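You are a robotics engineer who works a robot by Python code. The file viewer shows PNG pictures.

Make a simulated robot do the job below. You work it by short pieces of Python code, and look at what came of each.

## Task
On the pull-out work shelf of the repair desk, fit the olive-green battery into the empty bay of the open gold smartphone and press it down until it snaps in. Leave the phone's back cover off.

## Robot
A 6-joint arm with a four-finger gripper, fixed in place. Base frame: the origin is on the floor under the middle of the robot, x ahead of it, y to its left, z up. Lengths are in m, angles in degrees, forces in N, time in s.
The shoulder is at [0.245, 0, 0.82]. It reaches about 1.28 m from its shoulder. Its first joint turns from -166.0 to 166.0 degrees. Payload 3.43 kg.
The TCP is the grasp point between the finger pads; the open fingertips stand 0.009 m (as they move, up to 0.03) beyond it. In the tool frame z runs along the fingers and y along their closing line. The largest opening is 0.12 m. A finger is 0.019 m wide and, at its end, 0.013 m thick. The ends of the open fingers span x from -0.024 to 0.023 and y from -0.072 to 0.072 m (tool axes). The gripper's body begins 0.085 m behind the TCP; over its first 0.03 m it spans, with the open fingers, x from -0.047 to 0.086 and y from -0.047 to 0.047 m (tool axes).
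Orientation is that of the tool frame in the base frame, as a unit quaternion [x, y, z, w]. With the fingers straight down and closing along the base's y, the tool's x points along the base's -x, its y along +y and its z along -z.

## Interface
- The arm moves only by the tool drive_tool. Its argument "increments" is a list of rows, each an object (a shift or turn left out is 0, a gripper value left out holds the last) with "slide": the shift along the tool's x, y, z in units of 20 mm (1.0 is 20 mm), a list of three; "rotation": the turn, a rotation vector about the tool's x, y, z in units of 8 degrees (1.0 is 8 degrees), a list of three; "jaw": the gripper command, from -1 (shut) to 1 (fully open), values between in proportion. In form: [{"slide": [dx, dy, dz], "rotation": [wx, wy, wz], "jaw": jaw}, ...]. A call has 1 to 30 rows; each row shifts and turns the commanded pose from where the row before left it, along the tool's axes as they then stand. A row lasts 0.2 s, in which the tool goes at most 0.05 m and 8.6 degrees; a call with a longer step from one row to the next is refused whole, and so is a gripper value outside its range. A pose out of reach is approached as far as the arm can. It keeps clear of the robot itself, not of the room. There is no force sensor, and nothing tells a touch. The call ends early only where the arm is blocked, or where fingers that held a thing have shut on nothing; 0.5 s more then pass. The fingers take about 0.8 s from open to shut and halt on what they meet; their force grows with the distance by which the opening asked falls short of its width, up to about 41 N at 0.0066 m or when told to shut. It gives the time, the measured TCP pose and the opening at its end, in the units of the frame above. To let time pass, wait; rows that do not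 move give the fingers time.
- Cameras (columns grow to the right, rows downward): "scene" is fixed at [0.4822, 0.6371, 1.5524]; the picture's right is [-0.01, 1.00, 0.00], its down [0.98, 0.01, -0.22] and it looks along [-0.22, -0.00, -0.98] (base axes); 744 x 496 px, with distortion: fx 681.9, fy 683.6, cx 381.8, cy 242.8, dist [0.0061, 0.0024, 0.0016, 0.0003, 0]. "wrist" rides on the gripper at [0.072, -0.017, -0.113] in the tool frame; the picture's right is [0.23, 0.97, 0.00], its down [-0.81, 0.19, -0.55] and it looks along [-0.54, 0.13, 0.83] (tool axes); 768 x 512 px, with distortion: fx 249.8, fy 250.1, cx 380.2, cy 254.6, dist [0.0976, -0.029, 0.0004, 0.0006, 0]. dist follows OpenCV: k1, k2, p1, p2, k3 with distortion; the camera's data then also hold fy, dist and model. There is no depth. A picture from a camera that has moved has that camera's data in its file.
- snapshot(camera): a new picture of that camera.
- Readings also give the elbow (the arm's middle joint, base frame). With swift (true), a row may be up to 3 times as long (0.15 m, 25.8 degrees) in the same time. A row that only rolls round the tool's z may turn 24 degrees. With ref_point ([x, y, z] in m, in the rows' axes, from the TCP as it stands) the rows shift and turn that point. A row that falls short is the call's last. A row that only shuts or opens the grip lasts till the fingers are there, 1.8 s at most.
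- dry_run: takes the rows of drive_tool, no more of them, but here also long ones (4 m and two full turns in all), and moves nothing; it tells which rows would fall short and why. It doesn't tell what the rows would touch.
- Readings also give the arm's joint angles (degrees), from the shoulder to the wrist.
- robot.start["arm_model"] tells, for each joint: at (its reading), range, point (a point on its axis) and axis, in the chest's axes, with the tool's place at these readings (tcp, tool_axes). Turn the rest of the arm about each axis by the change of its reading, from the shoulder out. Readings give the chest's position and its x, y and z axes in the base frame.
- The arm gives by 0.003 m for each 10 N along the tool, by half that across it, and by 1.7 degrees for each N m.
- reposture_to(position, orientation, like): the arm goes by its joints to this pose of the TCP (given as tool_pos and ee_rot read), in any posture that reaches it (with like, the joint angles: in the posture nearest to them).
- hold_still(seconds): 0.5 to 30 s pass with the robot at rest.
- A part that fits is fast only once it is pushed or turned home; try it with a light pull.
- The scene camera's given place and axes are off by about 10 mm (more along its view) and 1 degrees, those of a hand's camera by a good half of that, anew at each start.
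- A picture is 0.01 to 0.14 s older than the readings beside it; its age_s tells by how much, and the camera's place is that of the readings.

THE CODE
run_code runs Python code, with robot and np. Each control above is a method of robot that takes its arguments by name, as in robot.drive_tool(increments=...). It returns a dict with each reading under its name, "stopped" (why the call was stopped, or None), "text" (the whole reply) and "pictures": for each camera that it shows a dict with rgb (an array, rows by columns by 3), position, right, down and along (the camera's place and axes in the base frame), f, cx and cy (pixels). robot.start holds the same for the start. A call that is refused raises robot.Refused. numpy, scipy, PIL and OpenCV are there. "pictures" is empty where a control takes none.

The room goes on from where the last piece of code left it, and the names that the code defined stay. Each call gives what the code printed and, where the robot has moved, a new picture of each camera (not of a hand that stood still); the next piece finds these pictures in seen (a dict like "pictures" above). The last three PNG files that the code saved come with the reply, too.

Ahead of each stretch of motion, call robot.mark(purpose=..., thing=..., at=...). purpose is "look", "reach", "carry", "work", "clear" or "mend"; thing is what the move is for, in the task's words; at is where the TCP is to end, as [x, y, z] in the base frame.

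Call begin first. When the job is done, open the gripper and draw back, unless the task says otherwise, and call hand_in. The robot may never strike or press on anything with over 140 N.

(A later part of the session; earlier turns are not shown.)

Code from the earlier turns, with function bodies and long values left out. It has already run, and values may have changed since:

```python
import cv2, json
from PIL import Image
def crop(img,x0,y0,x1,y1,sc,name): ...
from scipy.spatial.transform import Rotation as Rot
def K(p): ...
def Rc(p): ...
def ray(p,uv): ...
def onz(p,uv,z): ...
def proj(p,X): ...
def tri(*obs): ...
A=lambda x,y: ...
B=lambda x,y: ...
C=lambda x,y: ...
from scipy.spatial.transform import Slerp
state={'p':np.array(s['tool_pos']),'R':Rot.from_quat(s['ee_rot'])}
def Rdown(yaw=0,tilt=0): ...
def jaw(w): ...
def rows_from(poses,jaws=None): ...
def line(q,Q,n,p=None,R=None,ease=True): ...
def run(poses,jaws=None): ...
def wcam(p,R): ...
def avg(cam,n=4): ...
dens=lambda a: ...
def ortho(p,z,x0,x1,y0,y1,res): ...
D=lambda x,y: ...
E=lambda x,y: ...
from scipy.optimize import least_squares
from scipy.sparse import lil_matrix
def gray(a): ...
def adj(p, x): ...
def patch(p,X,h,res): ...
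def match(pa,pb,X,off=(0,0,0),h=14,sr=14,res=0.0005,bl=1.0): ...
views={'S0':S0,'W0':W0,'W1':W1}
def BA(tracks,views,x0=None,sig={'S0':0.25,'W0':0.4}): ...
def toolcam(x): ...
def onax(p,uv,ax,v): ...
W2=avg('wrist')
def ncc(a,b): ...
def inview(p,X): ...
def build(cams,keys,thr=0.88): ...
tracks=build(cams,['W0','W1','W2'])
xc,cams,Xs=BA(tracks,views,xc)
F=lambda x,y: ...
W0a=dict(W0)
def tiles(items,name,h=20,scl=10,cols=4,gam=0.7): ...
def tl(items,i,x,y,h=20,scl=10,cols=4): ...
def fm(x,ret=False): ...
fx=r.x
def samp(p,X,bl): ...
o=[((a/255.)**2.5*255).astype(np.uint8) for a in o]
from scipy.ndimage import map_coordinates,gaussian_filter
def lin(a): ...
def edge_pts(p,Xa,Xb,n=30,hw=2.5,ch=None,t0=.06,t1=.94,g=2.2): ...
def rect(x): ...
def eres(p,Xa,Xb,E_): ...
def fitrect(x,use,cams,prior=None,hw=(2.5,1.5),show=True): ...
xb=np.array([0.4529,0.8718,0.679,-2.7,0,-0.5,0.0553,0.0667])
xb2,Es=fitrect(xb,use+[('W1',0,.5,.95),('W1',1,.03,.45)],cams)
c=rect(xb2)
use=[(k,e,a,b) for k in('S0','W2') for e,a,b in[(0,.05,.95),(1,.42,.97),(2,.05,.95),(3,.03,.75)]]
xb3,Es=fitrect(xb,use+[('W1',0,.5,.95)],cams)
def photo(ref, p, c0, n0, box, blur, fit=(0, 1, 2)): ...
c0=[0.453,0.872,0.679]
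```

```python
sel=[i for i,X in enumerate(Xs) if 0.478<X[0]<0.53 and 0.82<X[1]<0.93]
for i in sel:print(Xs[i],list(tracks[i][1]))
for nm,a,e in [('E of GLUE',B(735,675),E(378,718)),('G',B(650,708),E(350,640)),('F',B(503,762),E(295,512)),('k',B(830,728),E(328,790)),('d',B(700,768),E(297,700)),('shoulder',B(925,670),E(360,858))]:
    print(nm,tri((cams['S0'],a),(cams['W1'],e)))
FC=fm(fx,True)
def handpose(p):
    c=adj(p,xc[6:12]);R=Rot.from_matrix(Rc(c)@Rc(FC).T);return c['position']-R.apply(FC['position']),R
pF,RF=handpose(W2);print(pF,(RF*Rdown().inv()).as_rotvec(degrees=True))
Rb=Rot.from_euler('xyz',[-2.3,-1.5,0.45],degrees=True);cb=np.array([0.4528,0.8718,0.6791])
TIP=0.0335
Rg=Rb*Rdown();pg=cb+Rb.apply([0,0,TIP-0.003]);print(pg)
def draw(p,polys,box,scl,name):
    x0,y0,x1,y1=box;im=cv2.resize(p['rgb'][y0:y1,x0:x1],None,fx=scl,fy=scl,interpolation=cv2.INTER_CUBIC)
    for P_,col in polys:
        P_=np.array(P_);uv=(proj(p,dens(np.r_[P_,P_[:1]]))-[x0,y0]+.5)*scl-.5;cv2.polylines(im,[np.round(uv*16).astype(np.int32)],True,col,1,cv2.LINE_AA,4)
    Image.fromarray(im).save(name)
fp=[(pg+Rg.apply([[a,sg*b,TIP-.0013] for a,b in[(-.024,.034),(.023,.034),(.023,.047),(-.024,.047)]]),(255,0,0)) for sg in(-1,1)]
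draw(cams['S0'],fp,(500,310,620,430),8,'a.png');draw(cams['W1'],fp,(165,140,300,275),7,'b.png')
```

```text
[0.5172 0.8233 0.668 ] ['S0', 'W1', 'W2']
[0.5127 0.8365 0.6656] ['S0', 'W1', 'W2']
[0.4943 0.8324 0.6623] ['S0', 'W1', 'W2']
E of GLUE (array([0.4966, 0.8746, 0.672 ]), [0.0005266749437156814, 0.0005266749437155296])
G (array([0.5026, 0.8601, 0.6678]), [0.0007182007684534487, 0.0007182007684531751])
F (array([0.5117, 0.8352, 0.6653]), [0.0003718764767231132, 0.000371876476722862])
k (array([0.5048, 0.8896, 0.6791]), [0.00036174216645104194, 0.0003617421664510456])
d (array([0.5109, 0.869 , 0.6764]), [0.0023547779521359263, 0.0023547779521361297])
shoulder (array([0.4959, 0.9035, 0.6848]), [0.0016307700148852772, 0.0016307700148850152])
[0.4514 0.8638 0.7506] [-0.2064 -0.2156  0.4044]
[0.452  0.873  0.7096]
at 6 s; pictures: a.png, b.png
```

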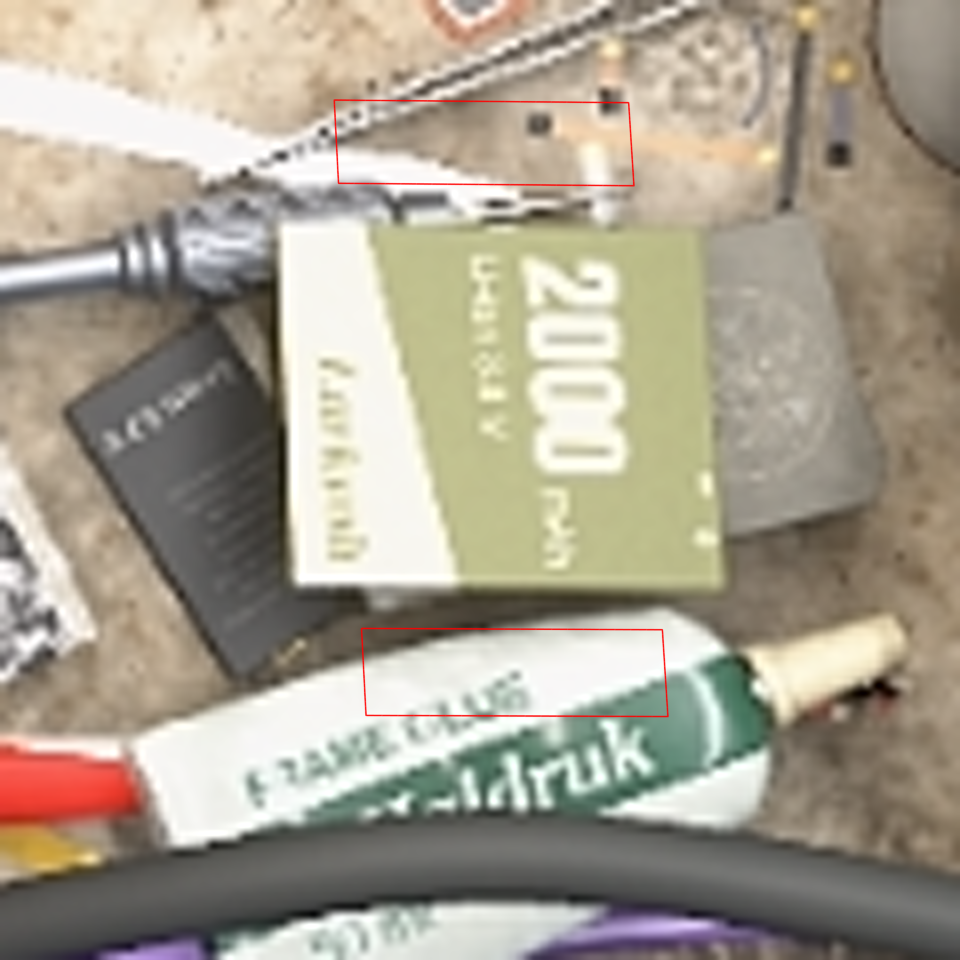

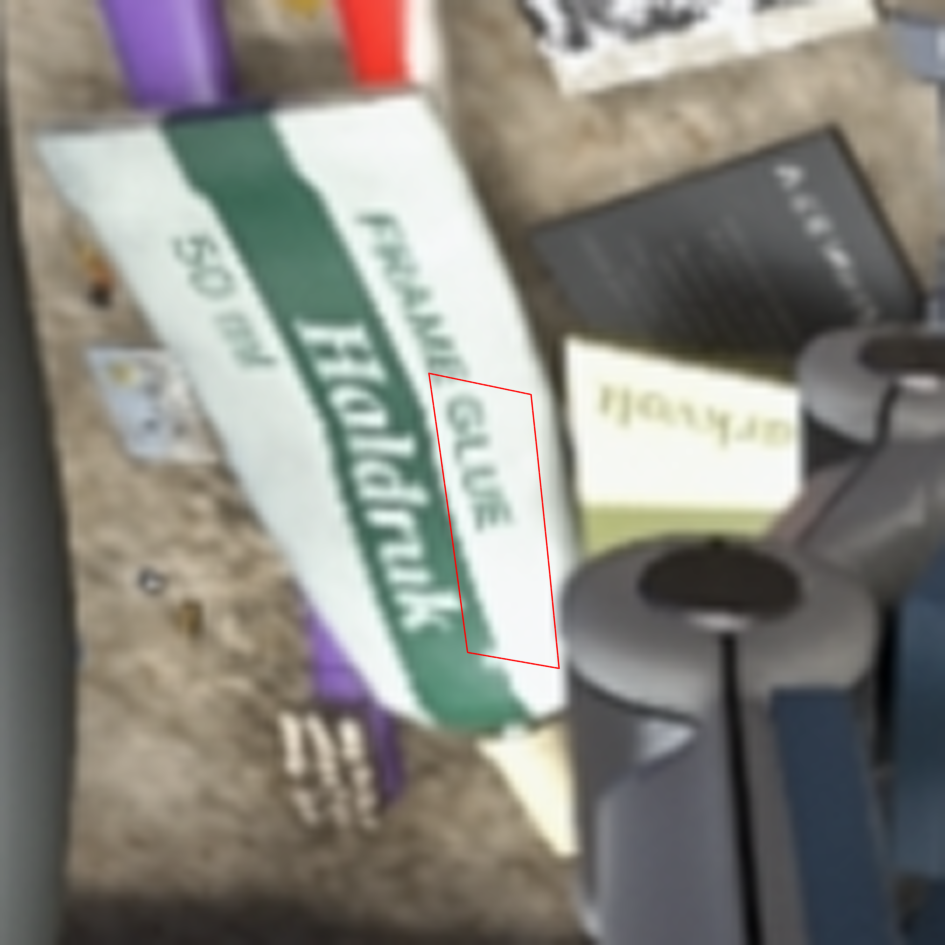

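```python
def cmd_for(p,R,view):
    pF,RF=handpose(view);return state['p']+(np.array(p)-pF),(R*RF.inv())*state['R']
pg=cb+Rb.apply([0,-0.007,TIP-0.003])
q,Q=cmd_for(pg+Rb.apply([0,0,0.011]),Rg,W2)
robot.mark(purpose='reach',thing='olive-green battery',at=pg.round(4).tolist())
r3=run(line(q,Q,5),[jaw(0.062)]*5)
W3=avg('wrist');pF,RF=handpose(W3);print(Rb.inv().apply(pF-pg)*1e3,(RF*Rg.inv()).as_rotvec(degrees=True))
cams['W3']=adj(W3,xc[6:12])
xb=np.r_[cb,-2.3,-1.5,0.45,0.0553,0.0668]
draw(cams['W3'],[(rect(xb),(255,0,0))],(290,140,480,300),6,'a.png')
```

```text
clock: 7.7
tool_pos: [0.4517, 0.8689, 0.7246]
ee_rot: [0.708, -0.706, 0.018, 0.006]
gripper_width: 0.062
joint angles: [-77.9, 50.7, 0.0, 111.6, -2.3, 91.6, -12.4]
elbow: [0.3258, 0.374, 1.1325]
joints allow a turn about the tool's z of: [180.0, -160.0]
chest position: [0.2563, -0.0002, 0.8173]
chest axes: [[0.9999, 0.0, -0.0132], [0.0, 1.0, -0.0001], [0.0132, 0.0001, 0.9999]]
stopped None err mm [-1.6411  0.2114  2.4075] deg [0.1366 0.3309 0.1438]
taken
[-0.4515  1.1487 12.3668] [ 0.3212  0.3305 -0.0598]
at 8 s; pictures: scene, wrist, a.png
```

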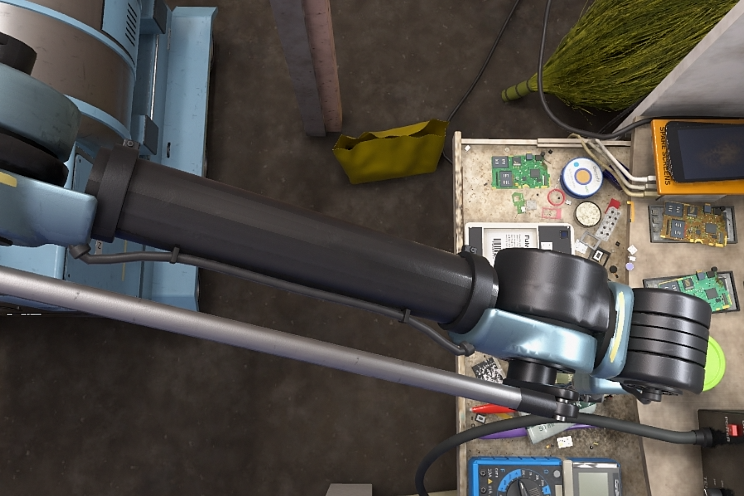

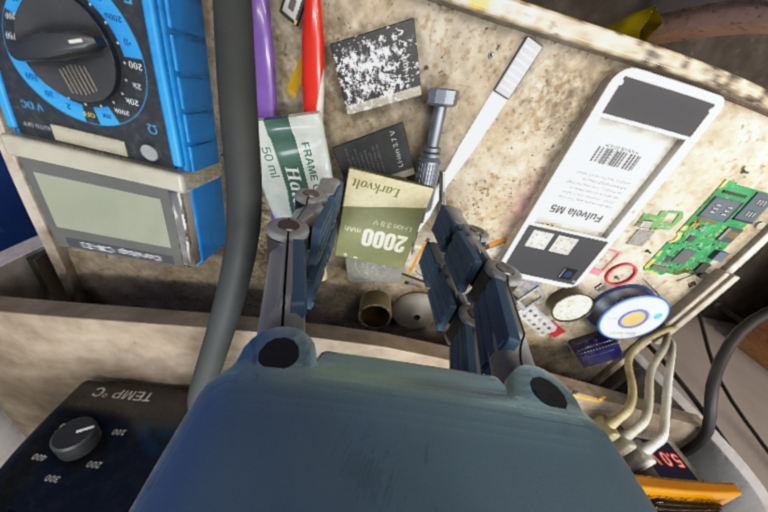

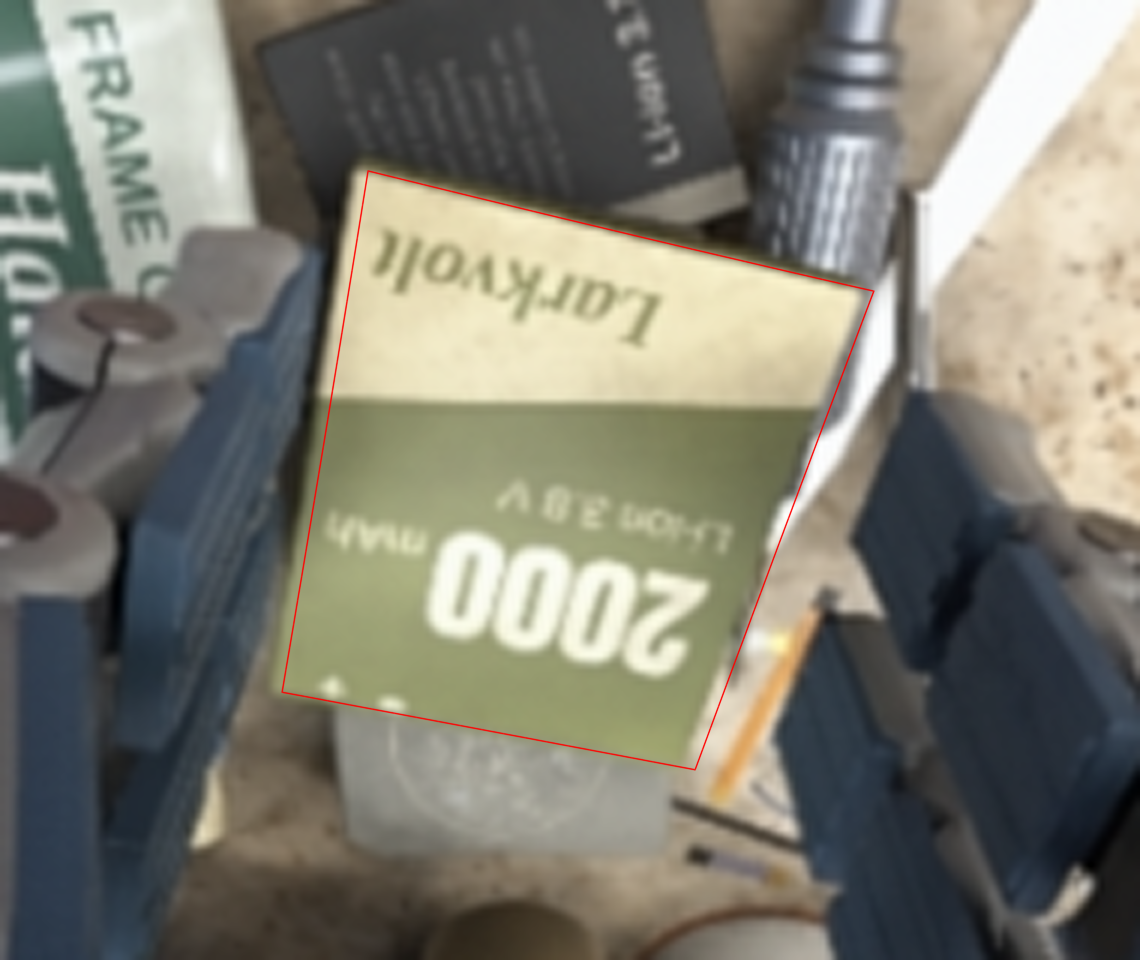

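```python
import inspect
def BA(tracks,views,x0=None,sig={'S0':0.25,'W0':0.35}):
    wk=[k for k in views if k[0]=='W'];nc=12+6*len(wk)
    def cams(x):
        c={k:adj(views[k],x[:6]) for k in views if k[0]=='S'}
        for i,k in enumerate(wk): c[k]=adj(views[k],x[6:12]+x[12+6*i:18+6*i])
        return c
    idx={k:[i for i,(X,t) in enumerate(tracks) if k in t] for k in views};idx={k:v for k,v in idx.items() if v}
    uv={k:np.array([tracks[i][1][k] for i in idx[k]]) for k in idx}
    pri=np.r_[[.01,.01,.02],[.017]*3,[.00001]*3,[.008]*3,np.tile([.0006]*3+[.0015]*3,len(wk))];mu=np.zeros(nc);mu[6:9]=xc[6:9]
    def fun(x):
        c=cams(x);X=x[nc:].reshape(-1,3);out=[(x[:nc]-mu)/pri]
        for k in idx:
            e=(proj(c[k],X[idx[k]])-uv[k])/sig.get(k,0.25);n2=(e**2).sum(1,keepdims=True)+1e-12
            out.append((e*np.sqrt(2*np.log1p(n2/2)/n2)).ravel())
        return np.concatenate(out)
    x=np.zeros(nc);x[:len(x0)]=x0;x=np.r_[x,np.ravel([X for X,t in tracks])]
    J=lil_matrix((len(fun(x)),len(x)),dtype=int);J[:,:nc]=1;r=nc
    for k in idx:
        for i in idx[k]: J[r:r+2,nc+3*i:nc+3*i+3]=1;r+=2
    from scipy.optimize._numdiff import approx_derivative,group_columns
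    J=J.tocsr();g=group_columns(J);lam=1e-5;f=fun(x)
    for it in range(80):
        Jm=approx_derivative(fun,x,method='2-point',abs_step=1e-8,sparsity=(J,g));H=(Jm.T@Jm).toarray();gr=Jm.T@f
        for _ in range(10):
            dx=-np.linalg.solve(H+lam*np.diag(np.diag(H)),gr);f2=fun(x+dx)
            if f2@f2<f@f:break
            lam*=5
        imp=f@f-f2@f2
        if imp>0:x=x+dx;f=f2;lam/=5
        if imp<1e-3 and it>5:break
    c=cams(x);X=x[nc:].reshape(-1,3)
    print('it',it,'cost',f@f,len(f)-len(x),'\n',x[:nc].reshape(-1,6))
    for k in idx:print(k,len(idx[k]),np.median(np.linalg.norm(proj(c[k],X[idx[k]])-uv[k],axis=1)))
    return x[:nc],c,X
views['W3']=W3;views['W0']=W0a
tr=[]
for X,(X0,t) in zip(Xs,tracks):
    t=dict(t)
    if inview(cams['W3'],X):
        v,c=match(cams['W2' if 'W2' in t else 'S0'],cams['W3'],X,h=12,sr=7,bl=1.2)
        if c>0.9:t['W3']=v
    tr.append((X,t))
tracks=tr;Xold=Xs
xc,cams,Xs=BA(tracks,views,xc)
print('shift',np.median(Xs-Xold,0))
c0=[0.453,0.872,0.679]
print('W3>S0',photo(cams['W3'],cams['S0'],c0,[0.027,-.04],(0.428,0.478,0.841,0.903),.4))
print('W3>W0',photo(cams['W3'],cams['W0'],c0,[0.027,-.04],(0.429,0.464,0.844,0.901),.7))
print('W3>W2',photo(cams['W3'],cams['W2'],c0,[0.027,-.04],(0.428,0.478,0.841,0.903),.5))
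print('W3>W1',photo(cams['W3'],cams['W1'],c0,[0.027,-.04],(0.455,0.478,0.841,0.863),.5,fit=(0,)))
use=[(k,e,.05,.95) for k in('S0','W2','W3') for e in range(4)]
xb4,Es=fitrect(xb,use,cams,prior=lambda y:[(y[3]+2.3)/.05,(y[4]+1.5)/.05,(y[2]-.6791)/.00003],hw=(1.2,.8))
def hp(c):
    R=Rot.from_matrix(Rc(c)@Rc(FC).T);return c['position']-R.apply(FC['position']),R
pF,RF=hp(cams['W3']);print(pF,Rb.inv().apply(pF-pg)*1e3,(RF*Rg.inv()).as_rotvec(degrees=True))
draw(cams['W3'],[(rect(xb4),(255,0,0))],(290,140,480,300),6,'a.png')
```

```text
it 11 cost 333.593040774348 796 
 [[ 0.002   0.0011  0.0141 -0.0187  0.0095 -0.0052]
 [-0.0021 -0.0024 -0.0025 -0.007   0.0043 -0.0011]
 [-0.0001 -0.0002  0.0001 -0.0002 -0.0006 -0.0002]
 [-0.0002  0.0003 -0.0001  0.0005  0.0005 -0.0003]
 [-0.0006 -0.0001  0.0003 -0.0002 -0.      0.0005]
 [ 0.0007 -0.     -0.0003 -0.0004  0.0003 -0.0001]]
S0 154 0.10268895030849257
W0 68 0.17630472042922252
W1 128 0.07710365264333569
W2 144 0.09854772324096188
W3 135 0.06217573620049939
shift [ 0.0002  0.0002 -0.0006]
W3>S0 z 0.6778 sx 2.28 sy 1.02 blur 0.01 rms 0.044 sd [0.13 0.41 0.43 0.  ]
W3>W0 z 0.6788 sx 0.02 sy -5.92 blur 0.71 rms 0.040 sd [0.1  0.43 0.29 0.04]
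W3>W2 z 0.6784 sx 13.70 sy 13.76 blur 0.21 rms 0.041 sd [0.5  1.94 1.9  0.03]
W3>W1 z 0.6792 sx 1.55 sy -2.29 blur 0.61 rms 0.026 sd [0.1  0.03]
[ 0.4533  0.8717  0.6791 -2.3291 -1.4996  0.2668  0.0554  0.0667] 
 sd [0.     0.     0.     0.0491 0.0484 0.0401 0.     0.    ] 129.39044934630186 322
[0.4506 0.8673 0.7224] [-1.1203  0.7657 12.6095] [ 0.2945  0.3575 -0.0881]
at 8 s; pictures: a.png
```

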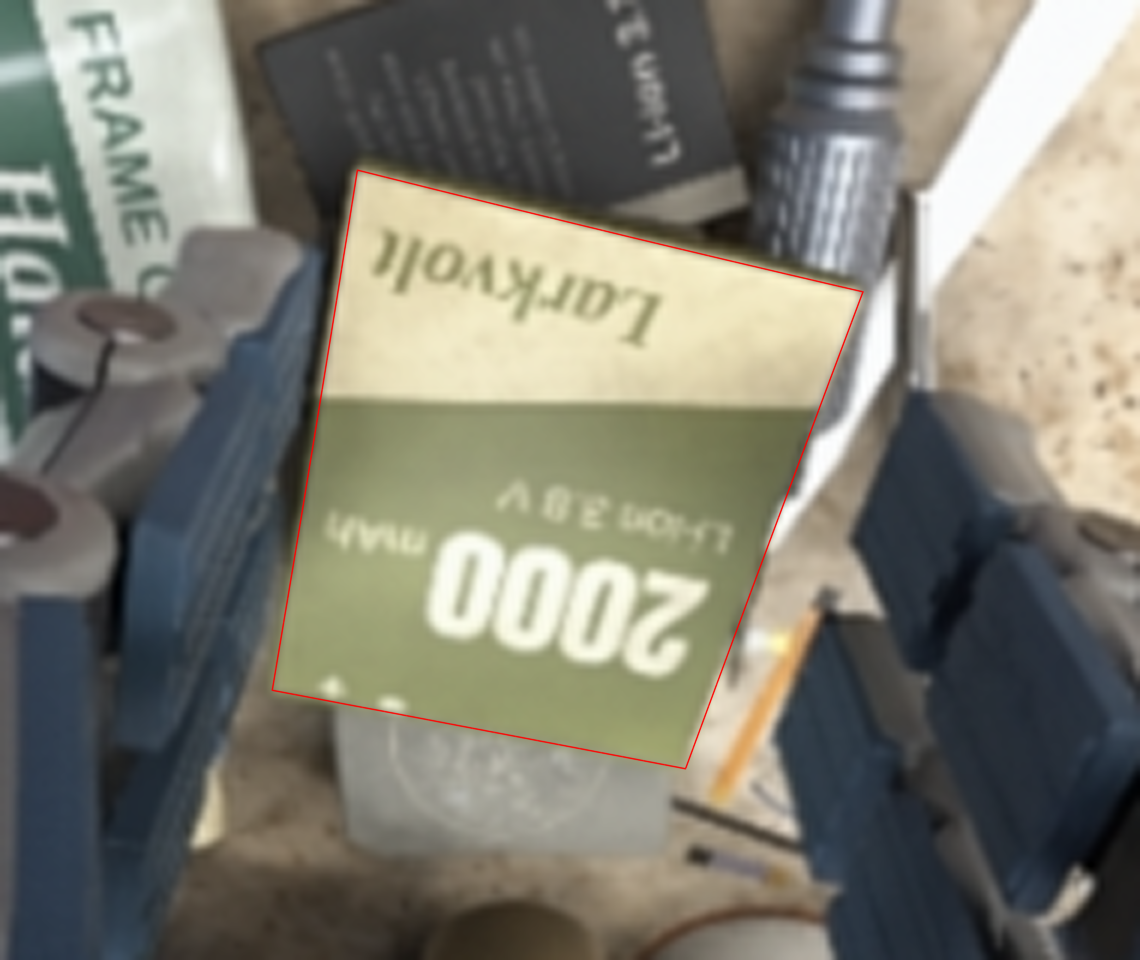

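```python
Rb=Rot.from_euler('xyz',[-2.3,-1.5,0.35],degrees=True);cb=np.array([0.4533,0.8718,0.6786]);Rg=Rb*Rdown()
pg=cb+Rb.apply([0,-0.007,TIP-0.003])
def cmd_for(p,R,c):
    pF,RF=hp(c);return state['p']+(np.array(p)-pF),(R*RF.inv())*state['R']
def locate(W,refs,excl=lambda X:False):
    c=adj(W,xc[6:12]);o=[]
    for X,(X0,t) in zip(Xs,tracks):
        k=[k for k in refs if k in t]
        if not k or not inview(c,X) or excl(X):continue
        Xr=onz(cams[k[0]],t[k[0]],X[2]);v,cc=match(cams[k[0]],c,Xr,h=12,sr=8,bl=1.2)
        if cc>0.9:o.append((X,v))
    X=np.array([a for a,b in o]);U=np.array([b for a,b in o])
    def f(y):
        e=(proj(adj(c,y),X)-U).ravel()/.3;return np.r_[np.sign(e)*np.sqrt(2*np.log1p(e*e/2)),y/([.0007]*3+[.0015]*3)]
    r=least_squares(f,np.zeros(6),x_scale=.001);print('located',len(o),r.x,np.median(np.abs(r.fun))*.3);return adj(c,r.x)
onbat=lambda X:0.418<X[0]<0.488 and 0.83<X[1]<0.912
q,Q=cmd_for(pg,Rg,cams['W3'])
robot.mark(purpose='reach',thing='olive-green battery',at=q.round(4).tolist())
r4=run(line(q,Q,4))
W4=avg('wrist');cams['W4']=locate(W4,['W3'],onbat)
pF,RF=hp(cams['W4']);print(pF,Rb.inv().apply(pF-pg)*1e3,(RF*Rg.inv()).as_rotvec(degrees=True))
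xb=np.r_[cb,-2.3,-1.5,0.35,0.0555,0.0668]
draw(cams['W4'],[(rect(xb),(255,0,0))],(290,140,480,300),6,'a.png')
```

```text
clock: 8.7
tool_pos: [0.4535, 0.8654, 0.7107]
ee_rot: [0.708, -0.706, 0.025, 0.006]
gripper_width: 0.062
joint angles: [-77.8, 51.3, 0.0, 113.0, -2.8, 91.9, -12.5]
elbow: [0.3274, 0.3798, 1.1302]
joints allow a turn about the tool's z of: [180.0, -160.0]
chest position: [0.2563, -0.0002, 0.8173]
chest axes: [[0.9999, 0.0, -0.0132], [0.0, 1.0, -0.0001], [0.0132, 0.0001, 0.9999]]
stopped None err mm [-1.7899 -2.0302  1.5425] deg [-0.136   0.1215  0.1588]
taken
located 123 [-0.0011  0.002   0.     -0.0014 -0.0008  0.0001] 0.09485520786929365
[0.4542 0.8638 0.7087] [ 1.674  -2.1996 -0.8049] [-0.157  -0.1001  0.0166]
at 9 s; pictures: scene, wrist, a.png
```

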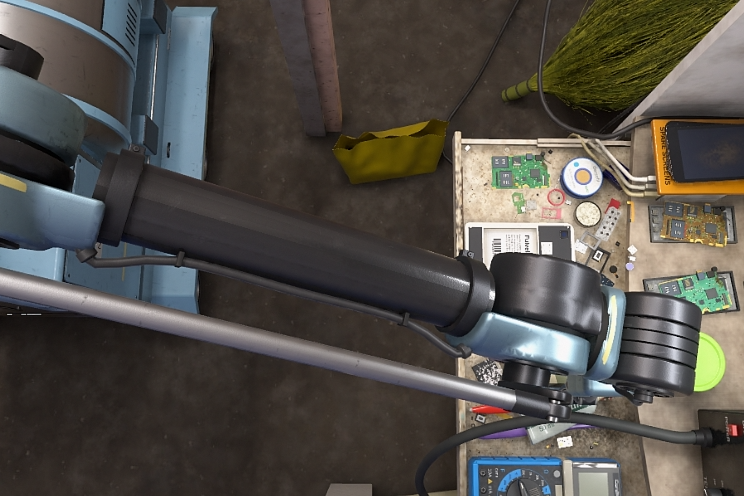

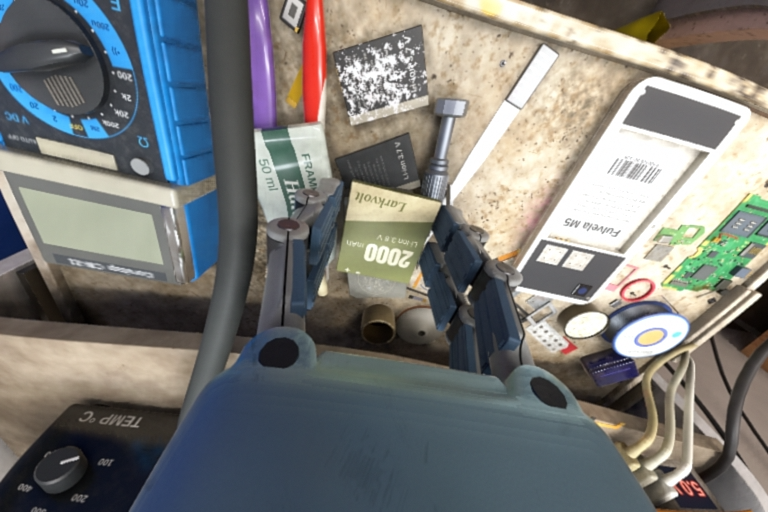

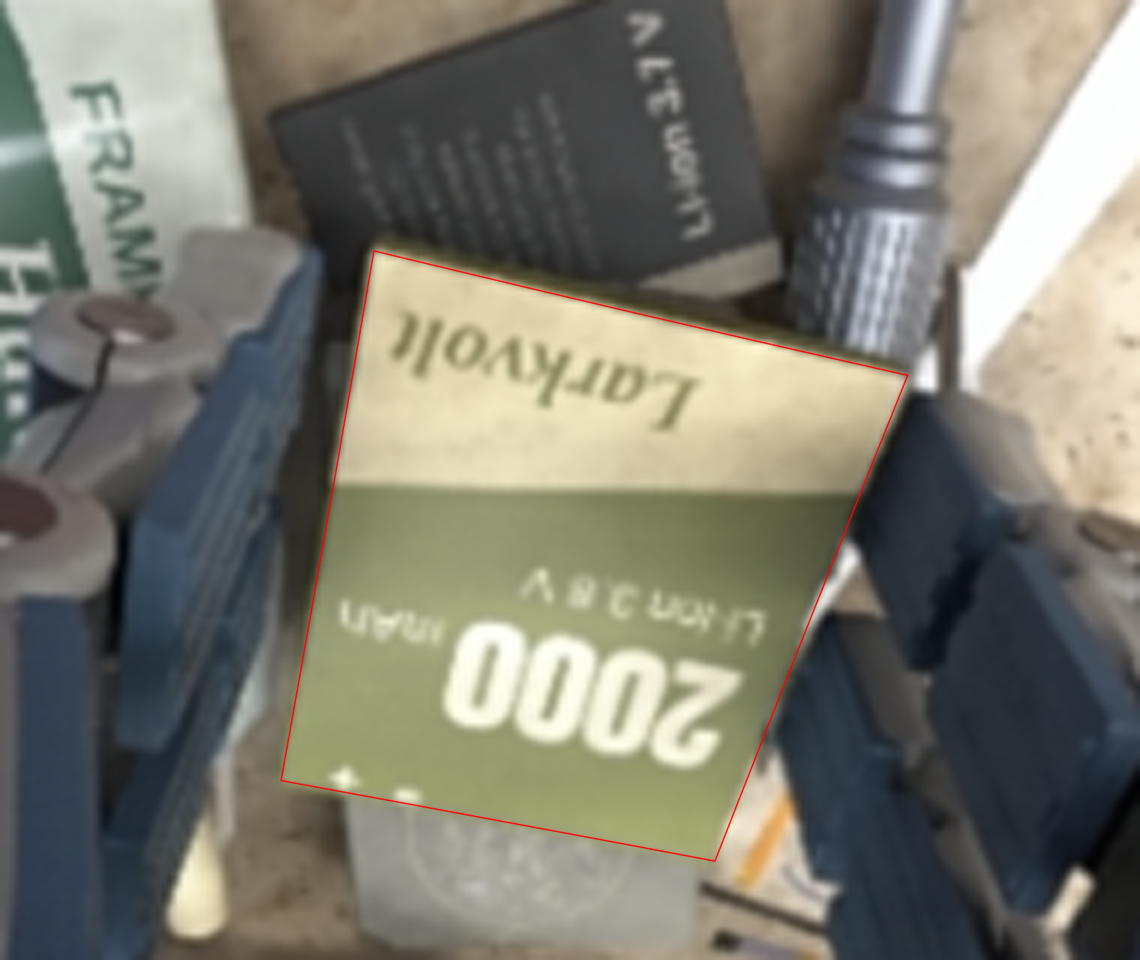

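```python
q=state['p']+np.array([-0.0013,0.0008,0.0009]);Q=state['R']
robot.mark(purpose='reach',thing='olive-green battery',at=q.round(4).tolist())
P=line(q,Q,2)+[(q,Q)]*2
r5=run(P,[None,None,jaw(0.052),jaw(0.052)])
W5=avg('wrist');cams['W5']=locate(W5,['W3'],onbat)
pF,RF=hp(cams['W5']);print(pF,Rb.inv().apply(pF-pg)*1e3,(RF*Rg.inv()).as_rotvec(degrees=True))
draw(cams['W5'],[(rect(xb),(255,0,0))],(290,140,480,300),6,'a.png')
```

```text
clock: 10.1
tool_pos: [0.4525, 0.8663, 0.7106]
ee_rot: [0.708, -0.706, 0.025, 0.007]
gripper_width: 0.056
joint angles: [-77.8, 51.4, 0.0, 112.8, -2.8, 92.0, -12.4]
elbow: [0.3267, 0.3797, 1.1311]
joints allow a turn about the tool's z of: [180.0, -160.0]
chest position: [0.2564, -0.0002, 0.8172]
chest axes: [[0.9999, 0.0, -0.0133], [0.0, 1.0, -0.0001], [0.0133, 0.0001, 0.9999]]
stopped None err mm [-1.4899 -1.9302  0.5425] deg [-0.217   0.2025  0.1559]
taken
located 124 [ 0.0001 -0.     -0.0002 -0.0001  0.001  -0.0018] 0.09559290480656754
[0.4531 0.8649 0.7094] [ 0.5737 -1.1767  0.0047] [-0.2399 -0.0571 -0.0085]
at 10 s; pictures: scene, wrist, a.png
```

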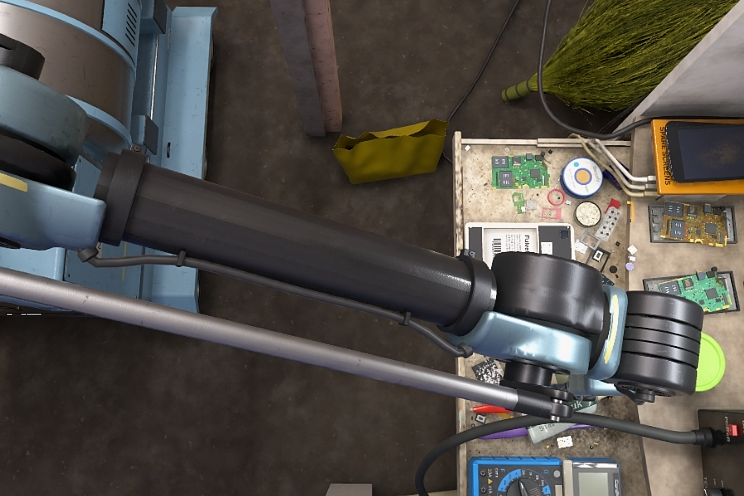

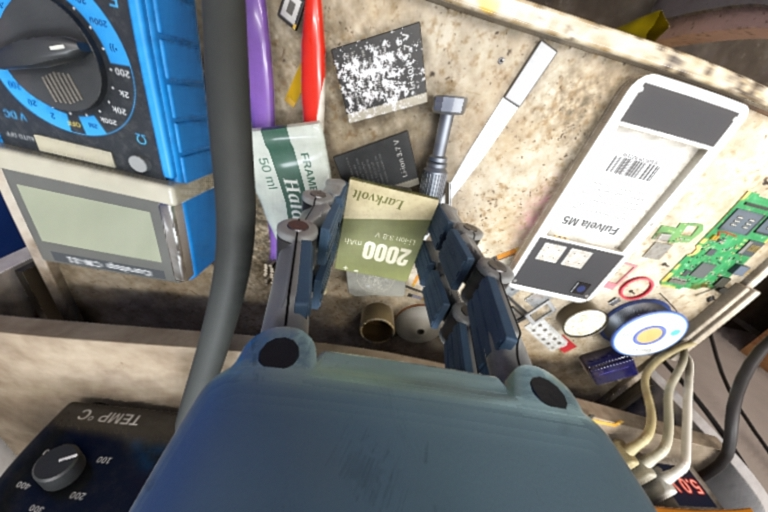

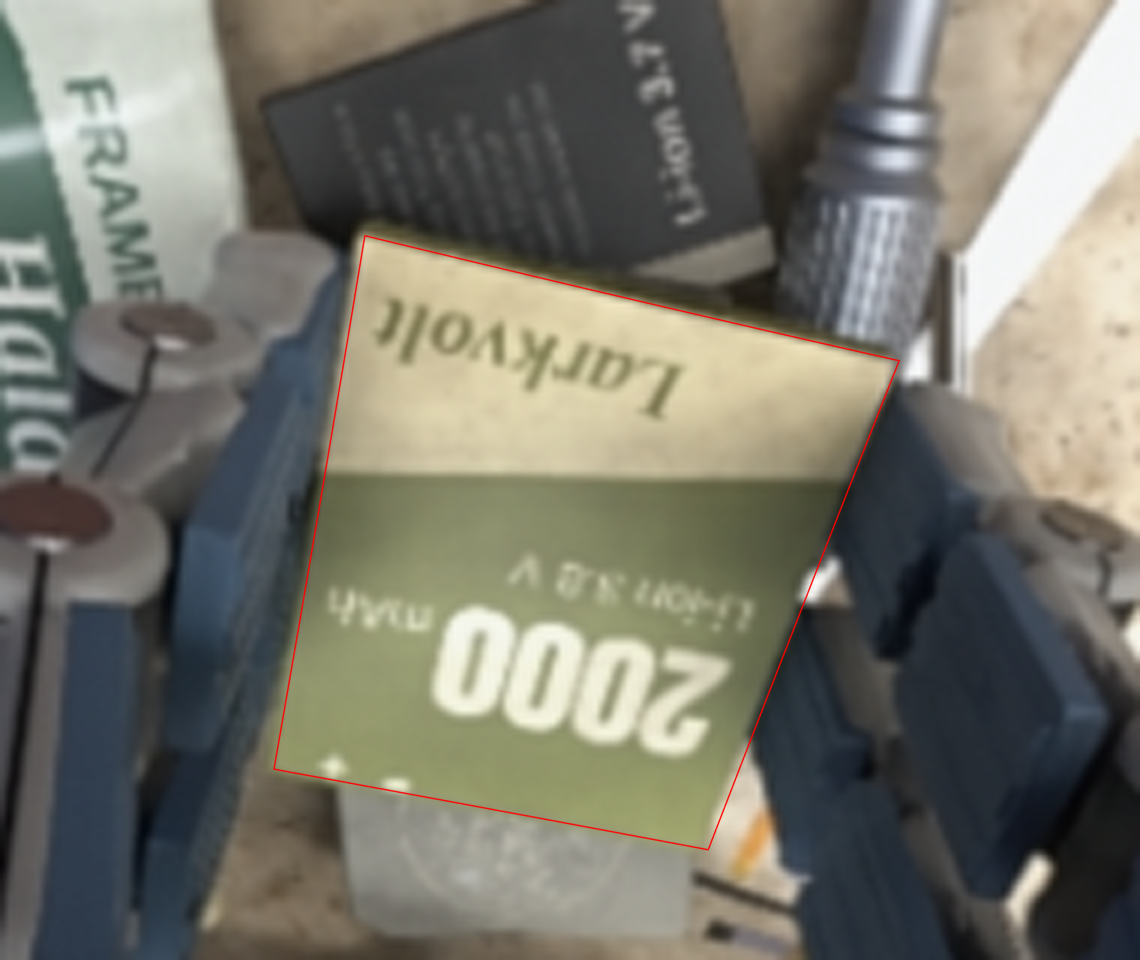

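```python
def orthoP(p,c,R,a0,a1,b0,b1,res,dz=0):
    X,Y=np.meshgrid(np.arange(a0,a1,res),np.arange(b0,b1,res),indexing='ij')
    uv=proj(p,c+R.apply(np.c_[X.ravel(),Y.ravel(),np.full(X.size,dz)])).reshape(*X.shape,2).astype(np.float32)
    return cv2.remap(p['rgb'],uv[...,0],uv[...,1],cv2.INTER_CUBIC)
def showbay(ks,xp,name,g=2.5,cols=2):
    R=Rot.from_euler('xyz',xp[3:6],degrees=True);T=[]
    for k in ks:
        a=((orthoP(cams[k],xp[:3],R,-.036,.036,-.045,.045,.00012)/255.)**g*255).astype(np.uint8)[:600,:750].copy()
        for sx in(-1,1):
            for sy in(-1,1):
                c=np.array([375+sy*xp[7]/2/.00012,300+sx*xp[6]/2/.00012]).round().astype(int)
                cv2.line(a,tuple(c),tuple(c-[sy*50,0]),(255,0,0),1);cv2.line(a,tuple(c),tuple(c-[0,sx*50]),(255,0,0),1)
        T.append(a)
    Image.fromarray(np.vstack([np.hstack(T[i:i+cols]) for i in range(0,len(T),cols)])).save(name)
xp=np.array([0.3104,0.8151,0.6623,1.6,0,0.4,0.057,0.0702])
showbay(['S0','W1','W3','W5'],xp,'a.png')
```

```text
at 10 s; pictures: a.png
```

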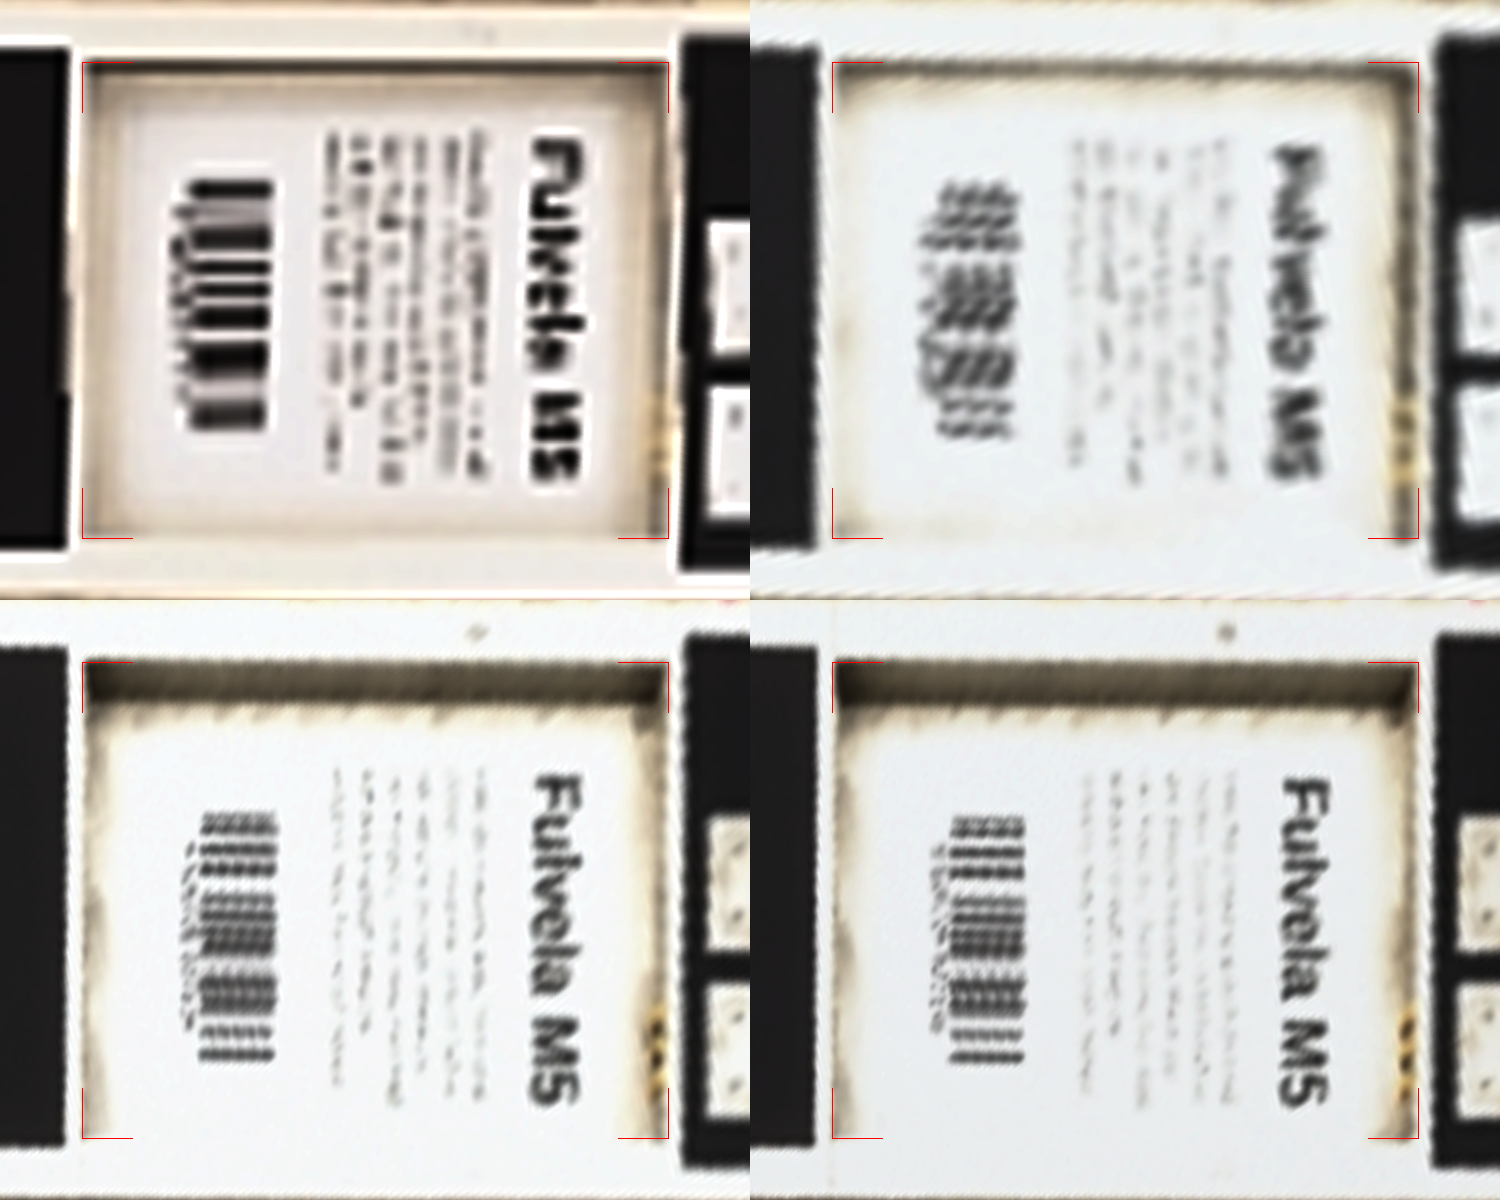

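```python
xb5,Es=fitrect(xb+np.r_[.0005,np.zeros(7)],[('W5',e,.05,.95) for e in range(4)],cams,prior=lambda y:[(y[3]+2.3)/.05,(y[4]+1.5)/.05,(y[2]-.6786)/.00003],hw=(1.2,.8))
pF,RF=hp(cams['W5']);Rb5=Rot.from_euler('xyz',xb5[3:6],degrees=True)
bin_p=RF.inv().apply(xb5[:3]-pF);bin_R=RF.inv()*Rb5;print(bin_p,(Rdown()*bin_R).as_rotvec(degrees=True))
xp=np.array([0.3103,0.8151,0.6623,1.6,0,0.4,0.0575,0.0702]);Rp=Rot.from_euler('xyz',xp[3:6],degrees=True)
def hand_for(h,dy=-0.0007,dx=0):
    # h: height of the battery's top over the rim
    R=Rp*bin_R.inv();return xp[:3]+Rp.apply([dx,dy,h])-R.apply(bin_p),R
q,Q=cmd_for(*hand_for(0.013),cams['W5'])
p0=state['p'].copy();c1=p0+[-0.002,0,0.045];c2=q+[0.01,0.004,0.055]
n=14;t=np.arange(1,n+1)/n;t=0.3*t+0.7*(1-np.cos(np.pi*t))/2
sl=Slerp([0,1],Rot.concatenate([state['R'],Q]))
P=[((1-u)**3*p0+3*(1-u)**2*u*c1+3*(1-u)*u*u*c2+u**3*q,sl(float(np.clip((u-.1)/.75,0,1)))) for u in t]
robot.mark(purpose='carry',thing='olive-green battery',at=q.round(4).tolist())
r6=run(P)
W6=avg('wrist');cams['W6']=locate(W6,['W1','W3','S0'],onbat)
pF,RF=hp(cams['W6']);pt,Rt_=hand_for(0.013);print(pF,Rp.inv().apply(pF-pt)*1e3,(RF*Rt_.inv()).as_rotvec(degrees=True))
def batt_now(c):
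    pF,RF=hp(c);return np.r_[pF+RF.apply(bin_p),(RF*bin_R).as_euler('xyz',degrees=True),xb5[6:]]
draw(cams['W6'],[(rect(batt_now(cams['W6'])),(255,0,0)),(rect(xp),(0,0,255))],(290,140,480,310),6,'a.png')
```

```text
[ 0.4538  0.8721  0.6786 -2.3021 -1.4909  0.2     0.0552  0.067 ] 
 sd [0.     0.     0.     0.0495 0.0488 0.0532 0.     0.0001] 40.88507668619943 117
[-0.0086  0.0001  0.0305] [ 0.2343  0.0709 -0.145 ]
clock: 13.3
tool_pos: [0.3097, 0.8064, 0.7063]
ee_rot: [0.708, -0.706, -0.009, -0.009]
gripper_width: 0.056
joint angles: [-86.3, 41.6, 0.0, 122.7, -0.8, 88.4, -3.9]
elbow: [0.2672, 0.3279, 1.1908]
joints allow a turn about the tool's z of: [170.0, -160.0]
chest position: [0.2563, -0.0002, 0.8173]
chest axes: [[0.9999, 0.0, -0.0132], [0.0, 1.0, -0.0001], [0.0132, 0.0001, 0.9999]]
stopped None err mm [-1.6112 -1.7318  0.1199] deg [-0.061   0.1522 -0.0604]
taken
located 77 [ 0.0002  0.001  -0.0005  0.001  -0.0015 -0.0008] 0.22358538358004118
[0.3103 0.8058 0.7048] [-0.1206  1.0708 -0.7844] [ 0.0946 -0.0764 -0.3371]
at 13 s; pictures: scene, wrist, a.png
```

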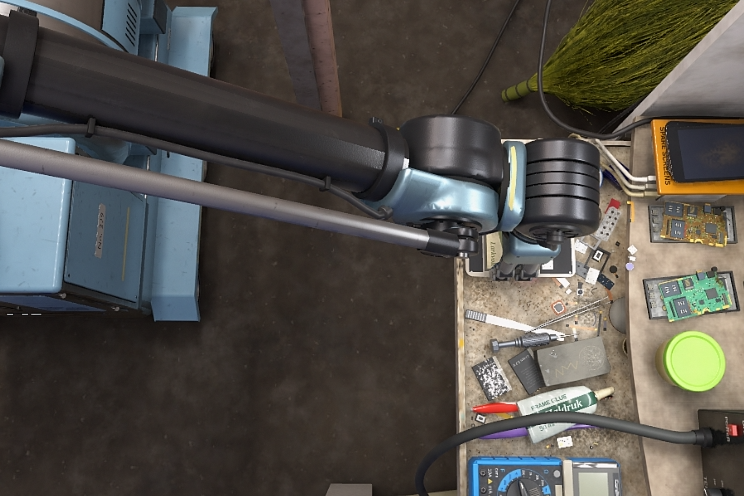

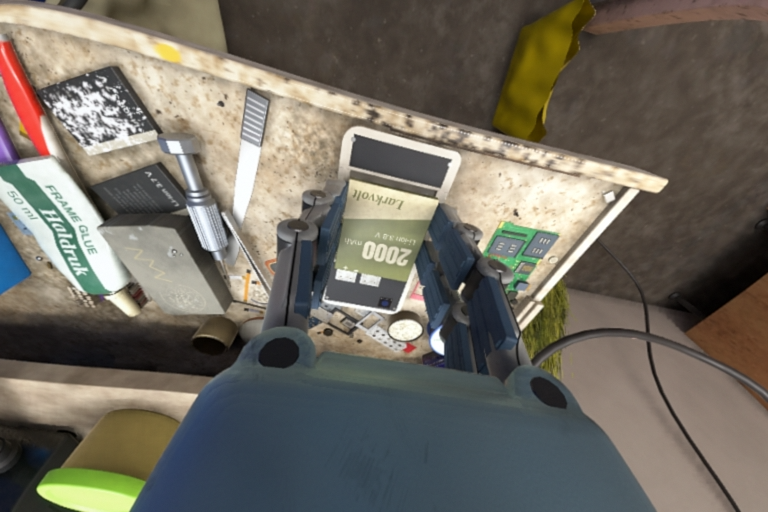

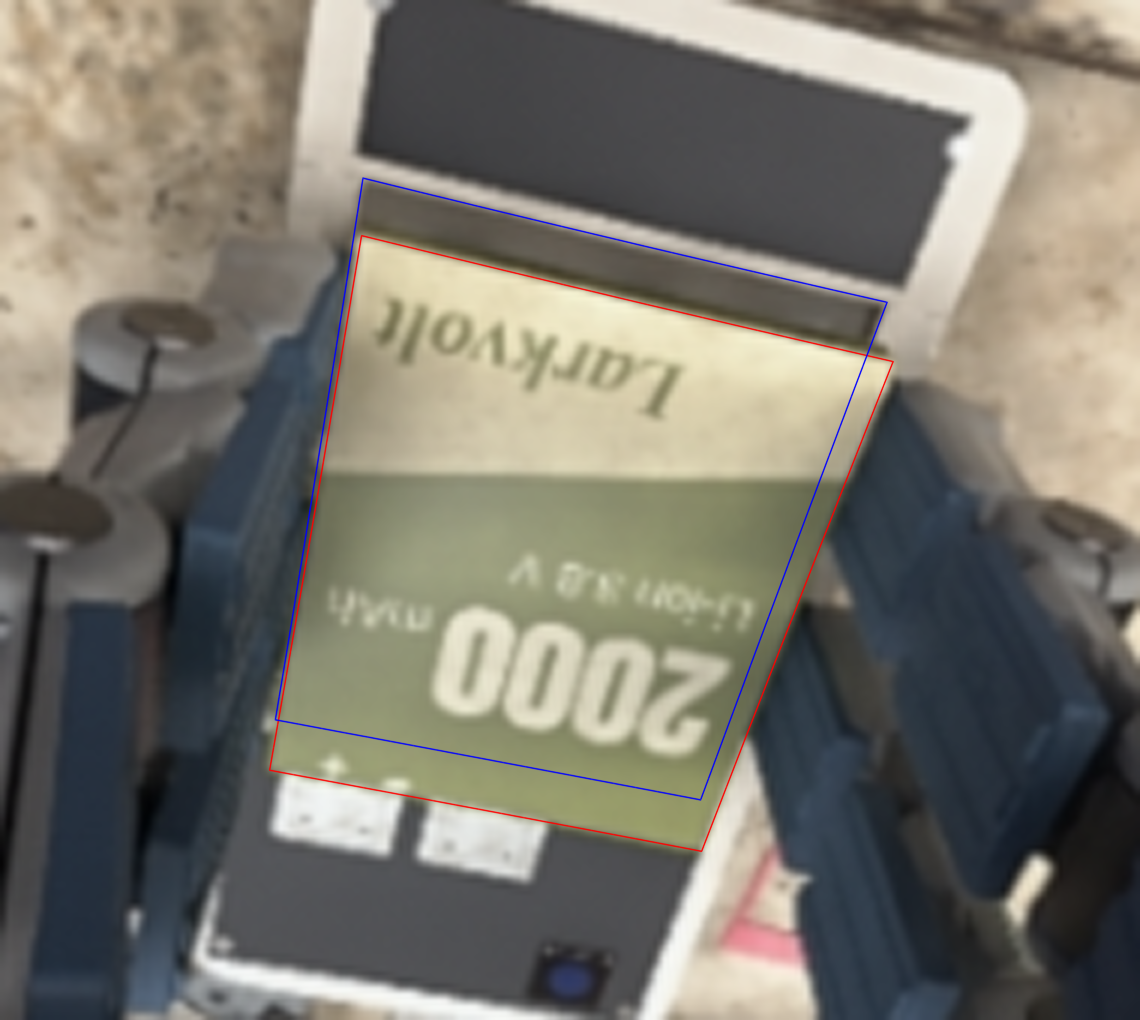

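```python
def phone_meas(k,show=True):
    res=.0001;a=orthoP(cams[k],xp[:3],Rp,-.04,.04,-.065,.085,res).astype(float).mean(2)/255;a=a**2.2
    ix=lambda x:int(round((x+.04)/res));iy=lambda y:int(round((y+.065)/res))
    def ex(x,y0,y1,sg):
        g=sg*np.gradient(gaussian_filter(a[:,iy(y0):iy(y1)].mean(1),2));i=ix(x);j=g[i-15:i+16].argmax();return round((x+(j-15)*res)*1e3,2)
    def ey(y,x0,x1,sg):
        g=sg*np.gradient(gaussian_filter(a[ix(x0):ix(x1)].mean(0),2));i=iy(y);j=g[i-15:i+16].argmax();return round((y+(j-15)*res)*1e3,2)
    print(k,'plate x',ex(-.0298,-.049,-.039,-1),ex(.0298,-.049,-.039,1),'plate y',ey(-.0368,-.027,-.005,1),ey(-.0368,.005,.027,1),ey(-.0545,-.024,-.005,-1),ey(-.0545,.005,.024,-1),'bay near',ey(-.0351,-.026,-.005,-1),ey(-.0351,.005,.026,-1),'bay x',ex(-.0287,-.0342,-.0325,-1),ex(.0287,-.0342,-.0325,1),'far',ey(.077,-.015,0,1),ey(.077,.005,.025,1),'sim',ex(.0105,.048,.054,1),ex(.026,.048,.054,-1),ex(-.0095,.048,.054,1),ex(.0063,.048,.054,-1))
for k in('S0','W1','W3','W5','W6'):phone_meas(k)
def rel(k):
    b=batt_now(cams[k]);print('battery in bay frame mm',Rp.inv().apply(b[:3]-xp[:3])*1e3,b[3:6]-xp[3:6]);print(Rp.inv().apply(rect(b)-xp[:3])*1e3)
rel('W6')
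b6=batt_now(cams['W6'])
xb6,Es=fitrect(b6,[('W6',e,.05,.95) for e in range(4)],cams,prior=lambda y:[(y[3]-b6[3])/.05,(y[4]-b6[4])/.05,(y[2]-b6[2])/.00003],hw=(1.2,.8));print(xb6-b6)
Image.fromarray(np.vstack([orthoP(cams[k],xp[:3],Rp,-.04,.04,-.065,.085,.00012) for k in('W1','W6')])).save('a.png')
S6=avg('scene',3);crop(S6['rgb'],460,215,590,295,9,'b.png')
```

```text
S0 plate x -30.4 30.2 plate y -36.9 -36.7 -54.8 -55.4 bay near -35.4 -35.2 bay x -29.0 28.7 far 78.5 78.5 sim 10.5 26.1 -9.4 6.7
W1 plate x -30.3 29.9 plate y -36.9 -37.1 -55.0 -55.2 bay near -34.9 -35.1 bay x -28.8 28.9 far 78.5 78.5 sim 10.6 26.5 -9.5 6.5
W3 plate x -30.4 29.8 plate y -37.0 -37.2 -55.1 -55.3 bay near -34.9 -35.2 bay x -28.9 28.5 far 78.5 78.5 sim 10.2 26.1 -9.9 6.2
W5 plate x -30.4 29.8 plate y -37.0 -37.2 -55.1 -55.3 bay near -34.9 -35.2 bay x -28.9 28.5 far 78.5 78.5 sim 10.2 26.2 -9.9 6.1
W6 plate x -30.3 30.1 plate y -36.7 -36.9 -55.0 -55.1 bay near -35.1 -35.3 bay x -28.9 29.0 far 78.5 78.5 sim 10.7 26.6 -9.3 6.4
battery in bay frame mm [-0.0252  0.4209 12.2295] [ 0.0943 -0.0767 -0.3372]
[[-27.8443 -32.9298  12.1328]
 [ 27.4023 -33.2527  12.2159]
 [ 27.7939  33.7717  12.3262]
 [-27.4527  34.0946  12.2431]]
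[ 0.3103  0.8153  0.6745  1.6945 -0.0904  0.0656  0.0552  0.0671] 
 sd [0.     0.     0.     0.0496 0.0487 0.0558 0.     0.0001] 37.51422629163808 117
[ 0.      0.0001 -0.      0.0002 -0.0137  0.0027 -0.      0.0001]
taken
at 13 s; pictures: a.png, b.png
```

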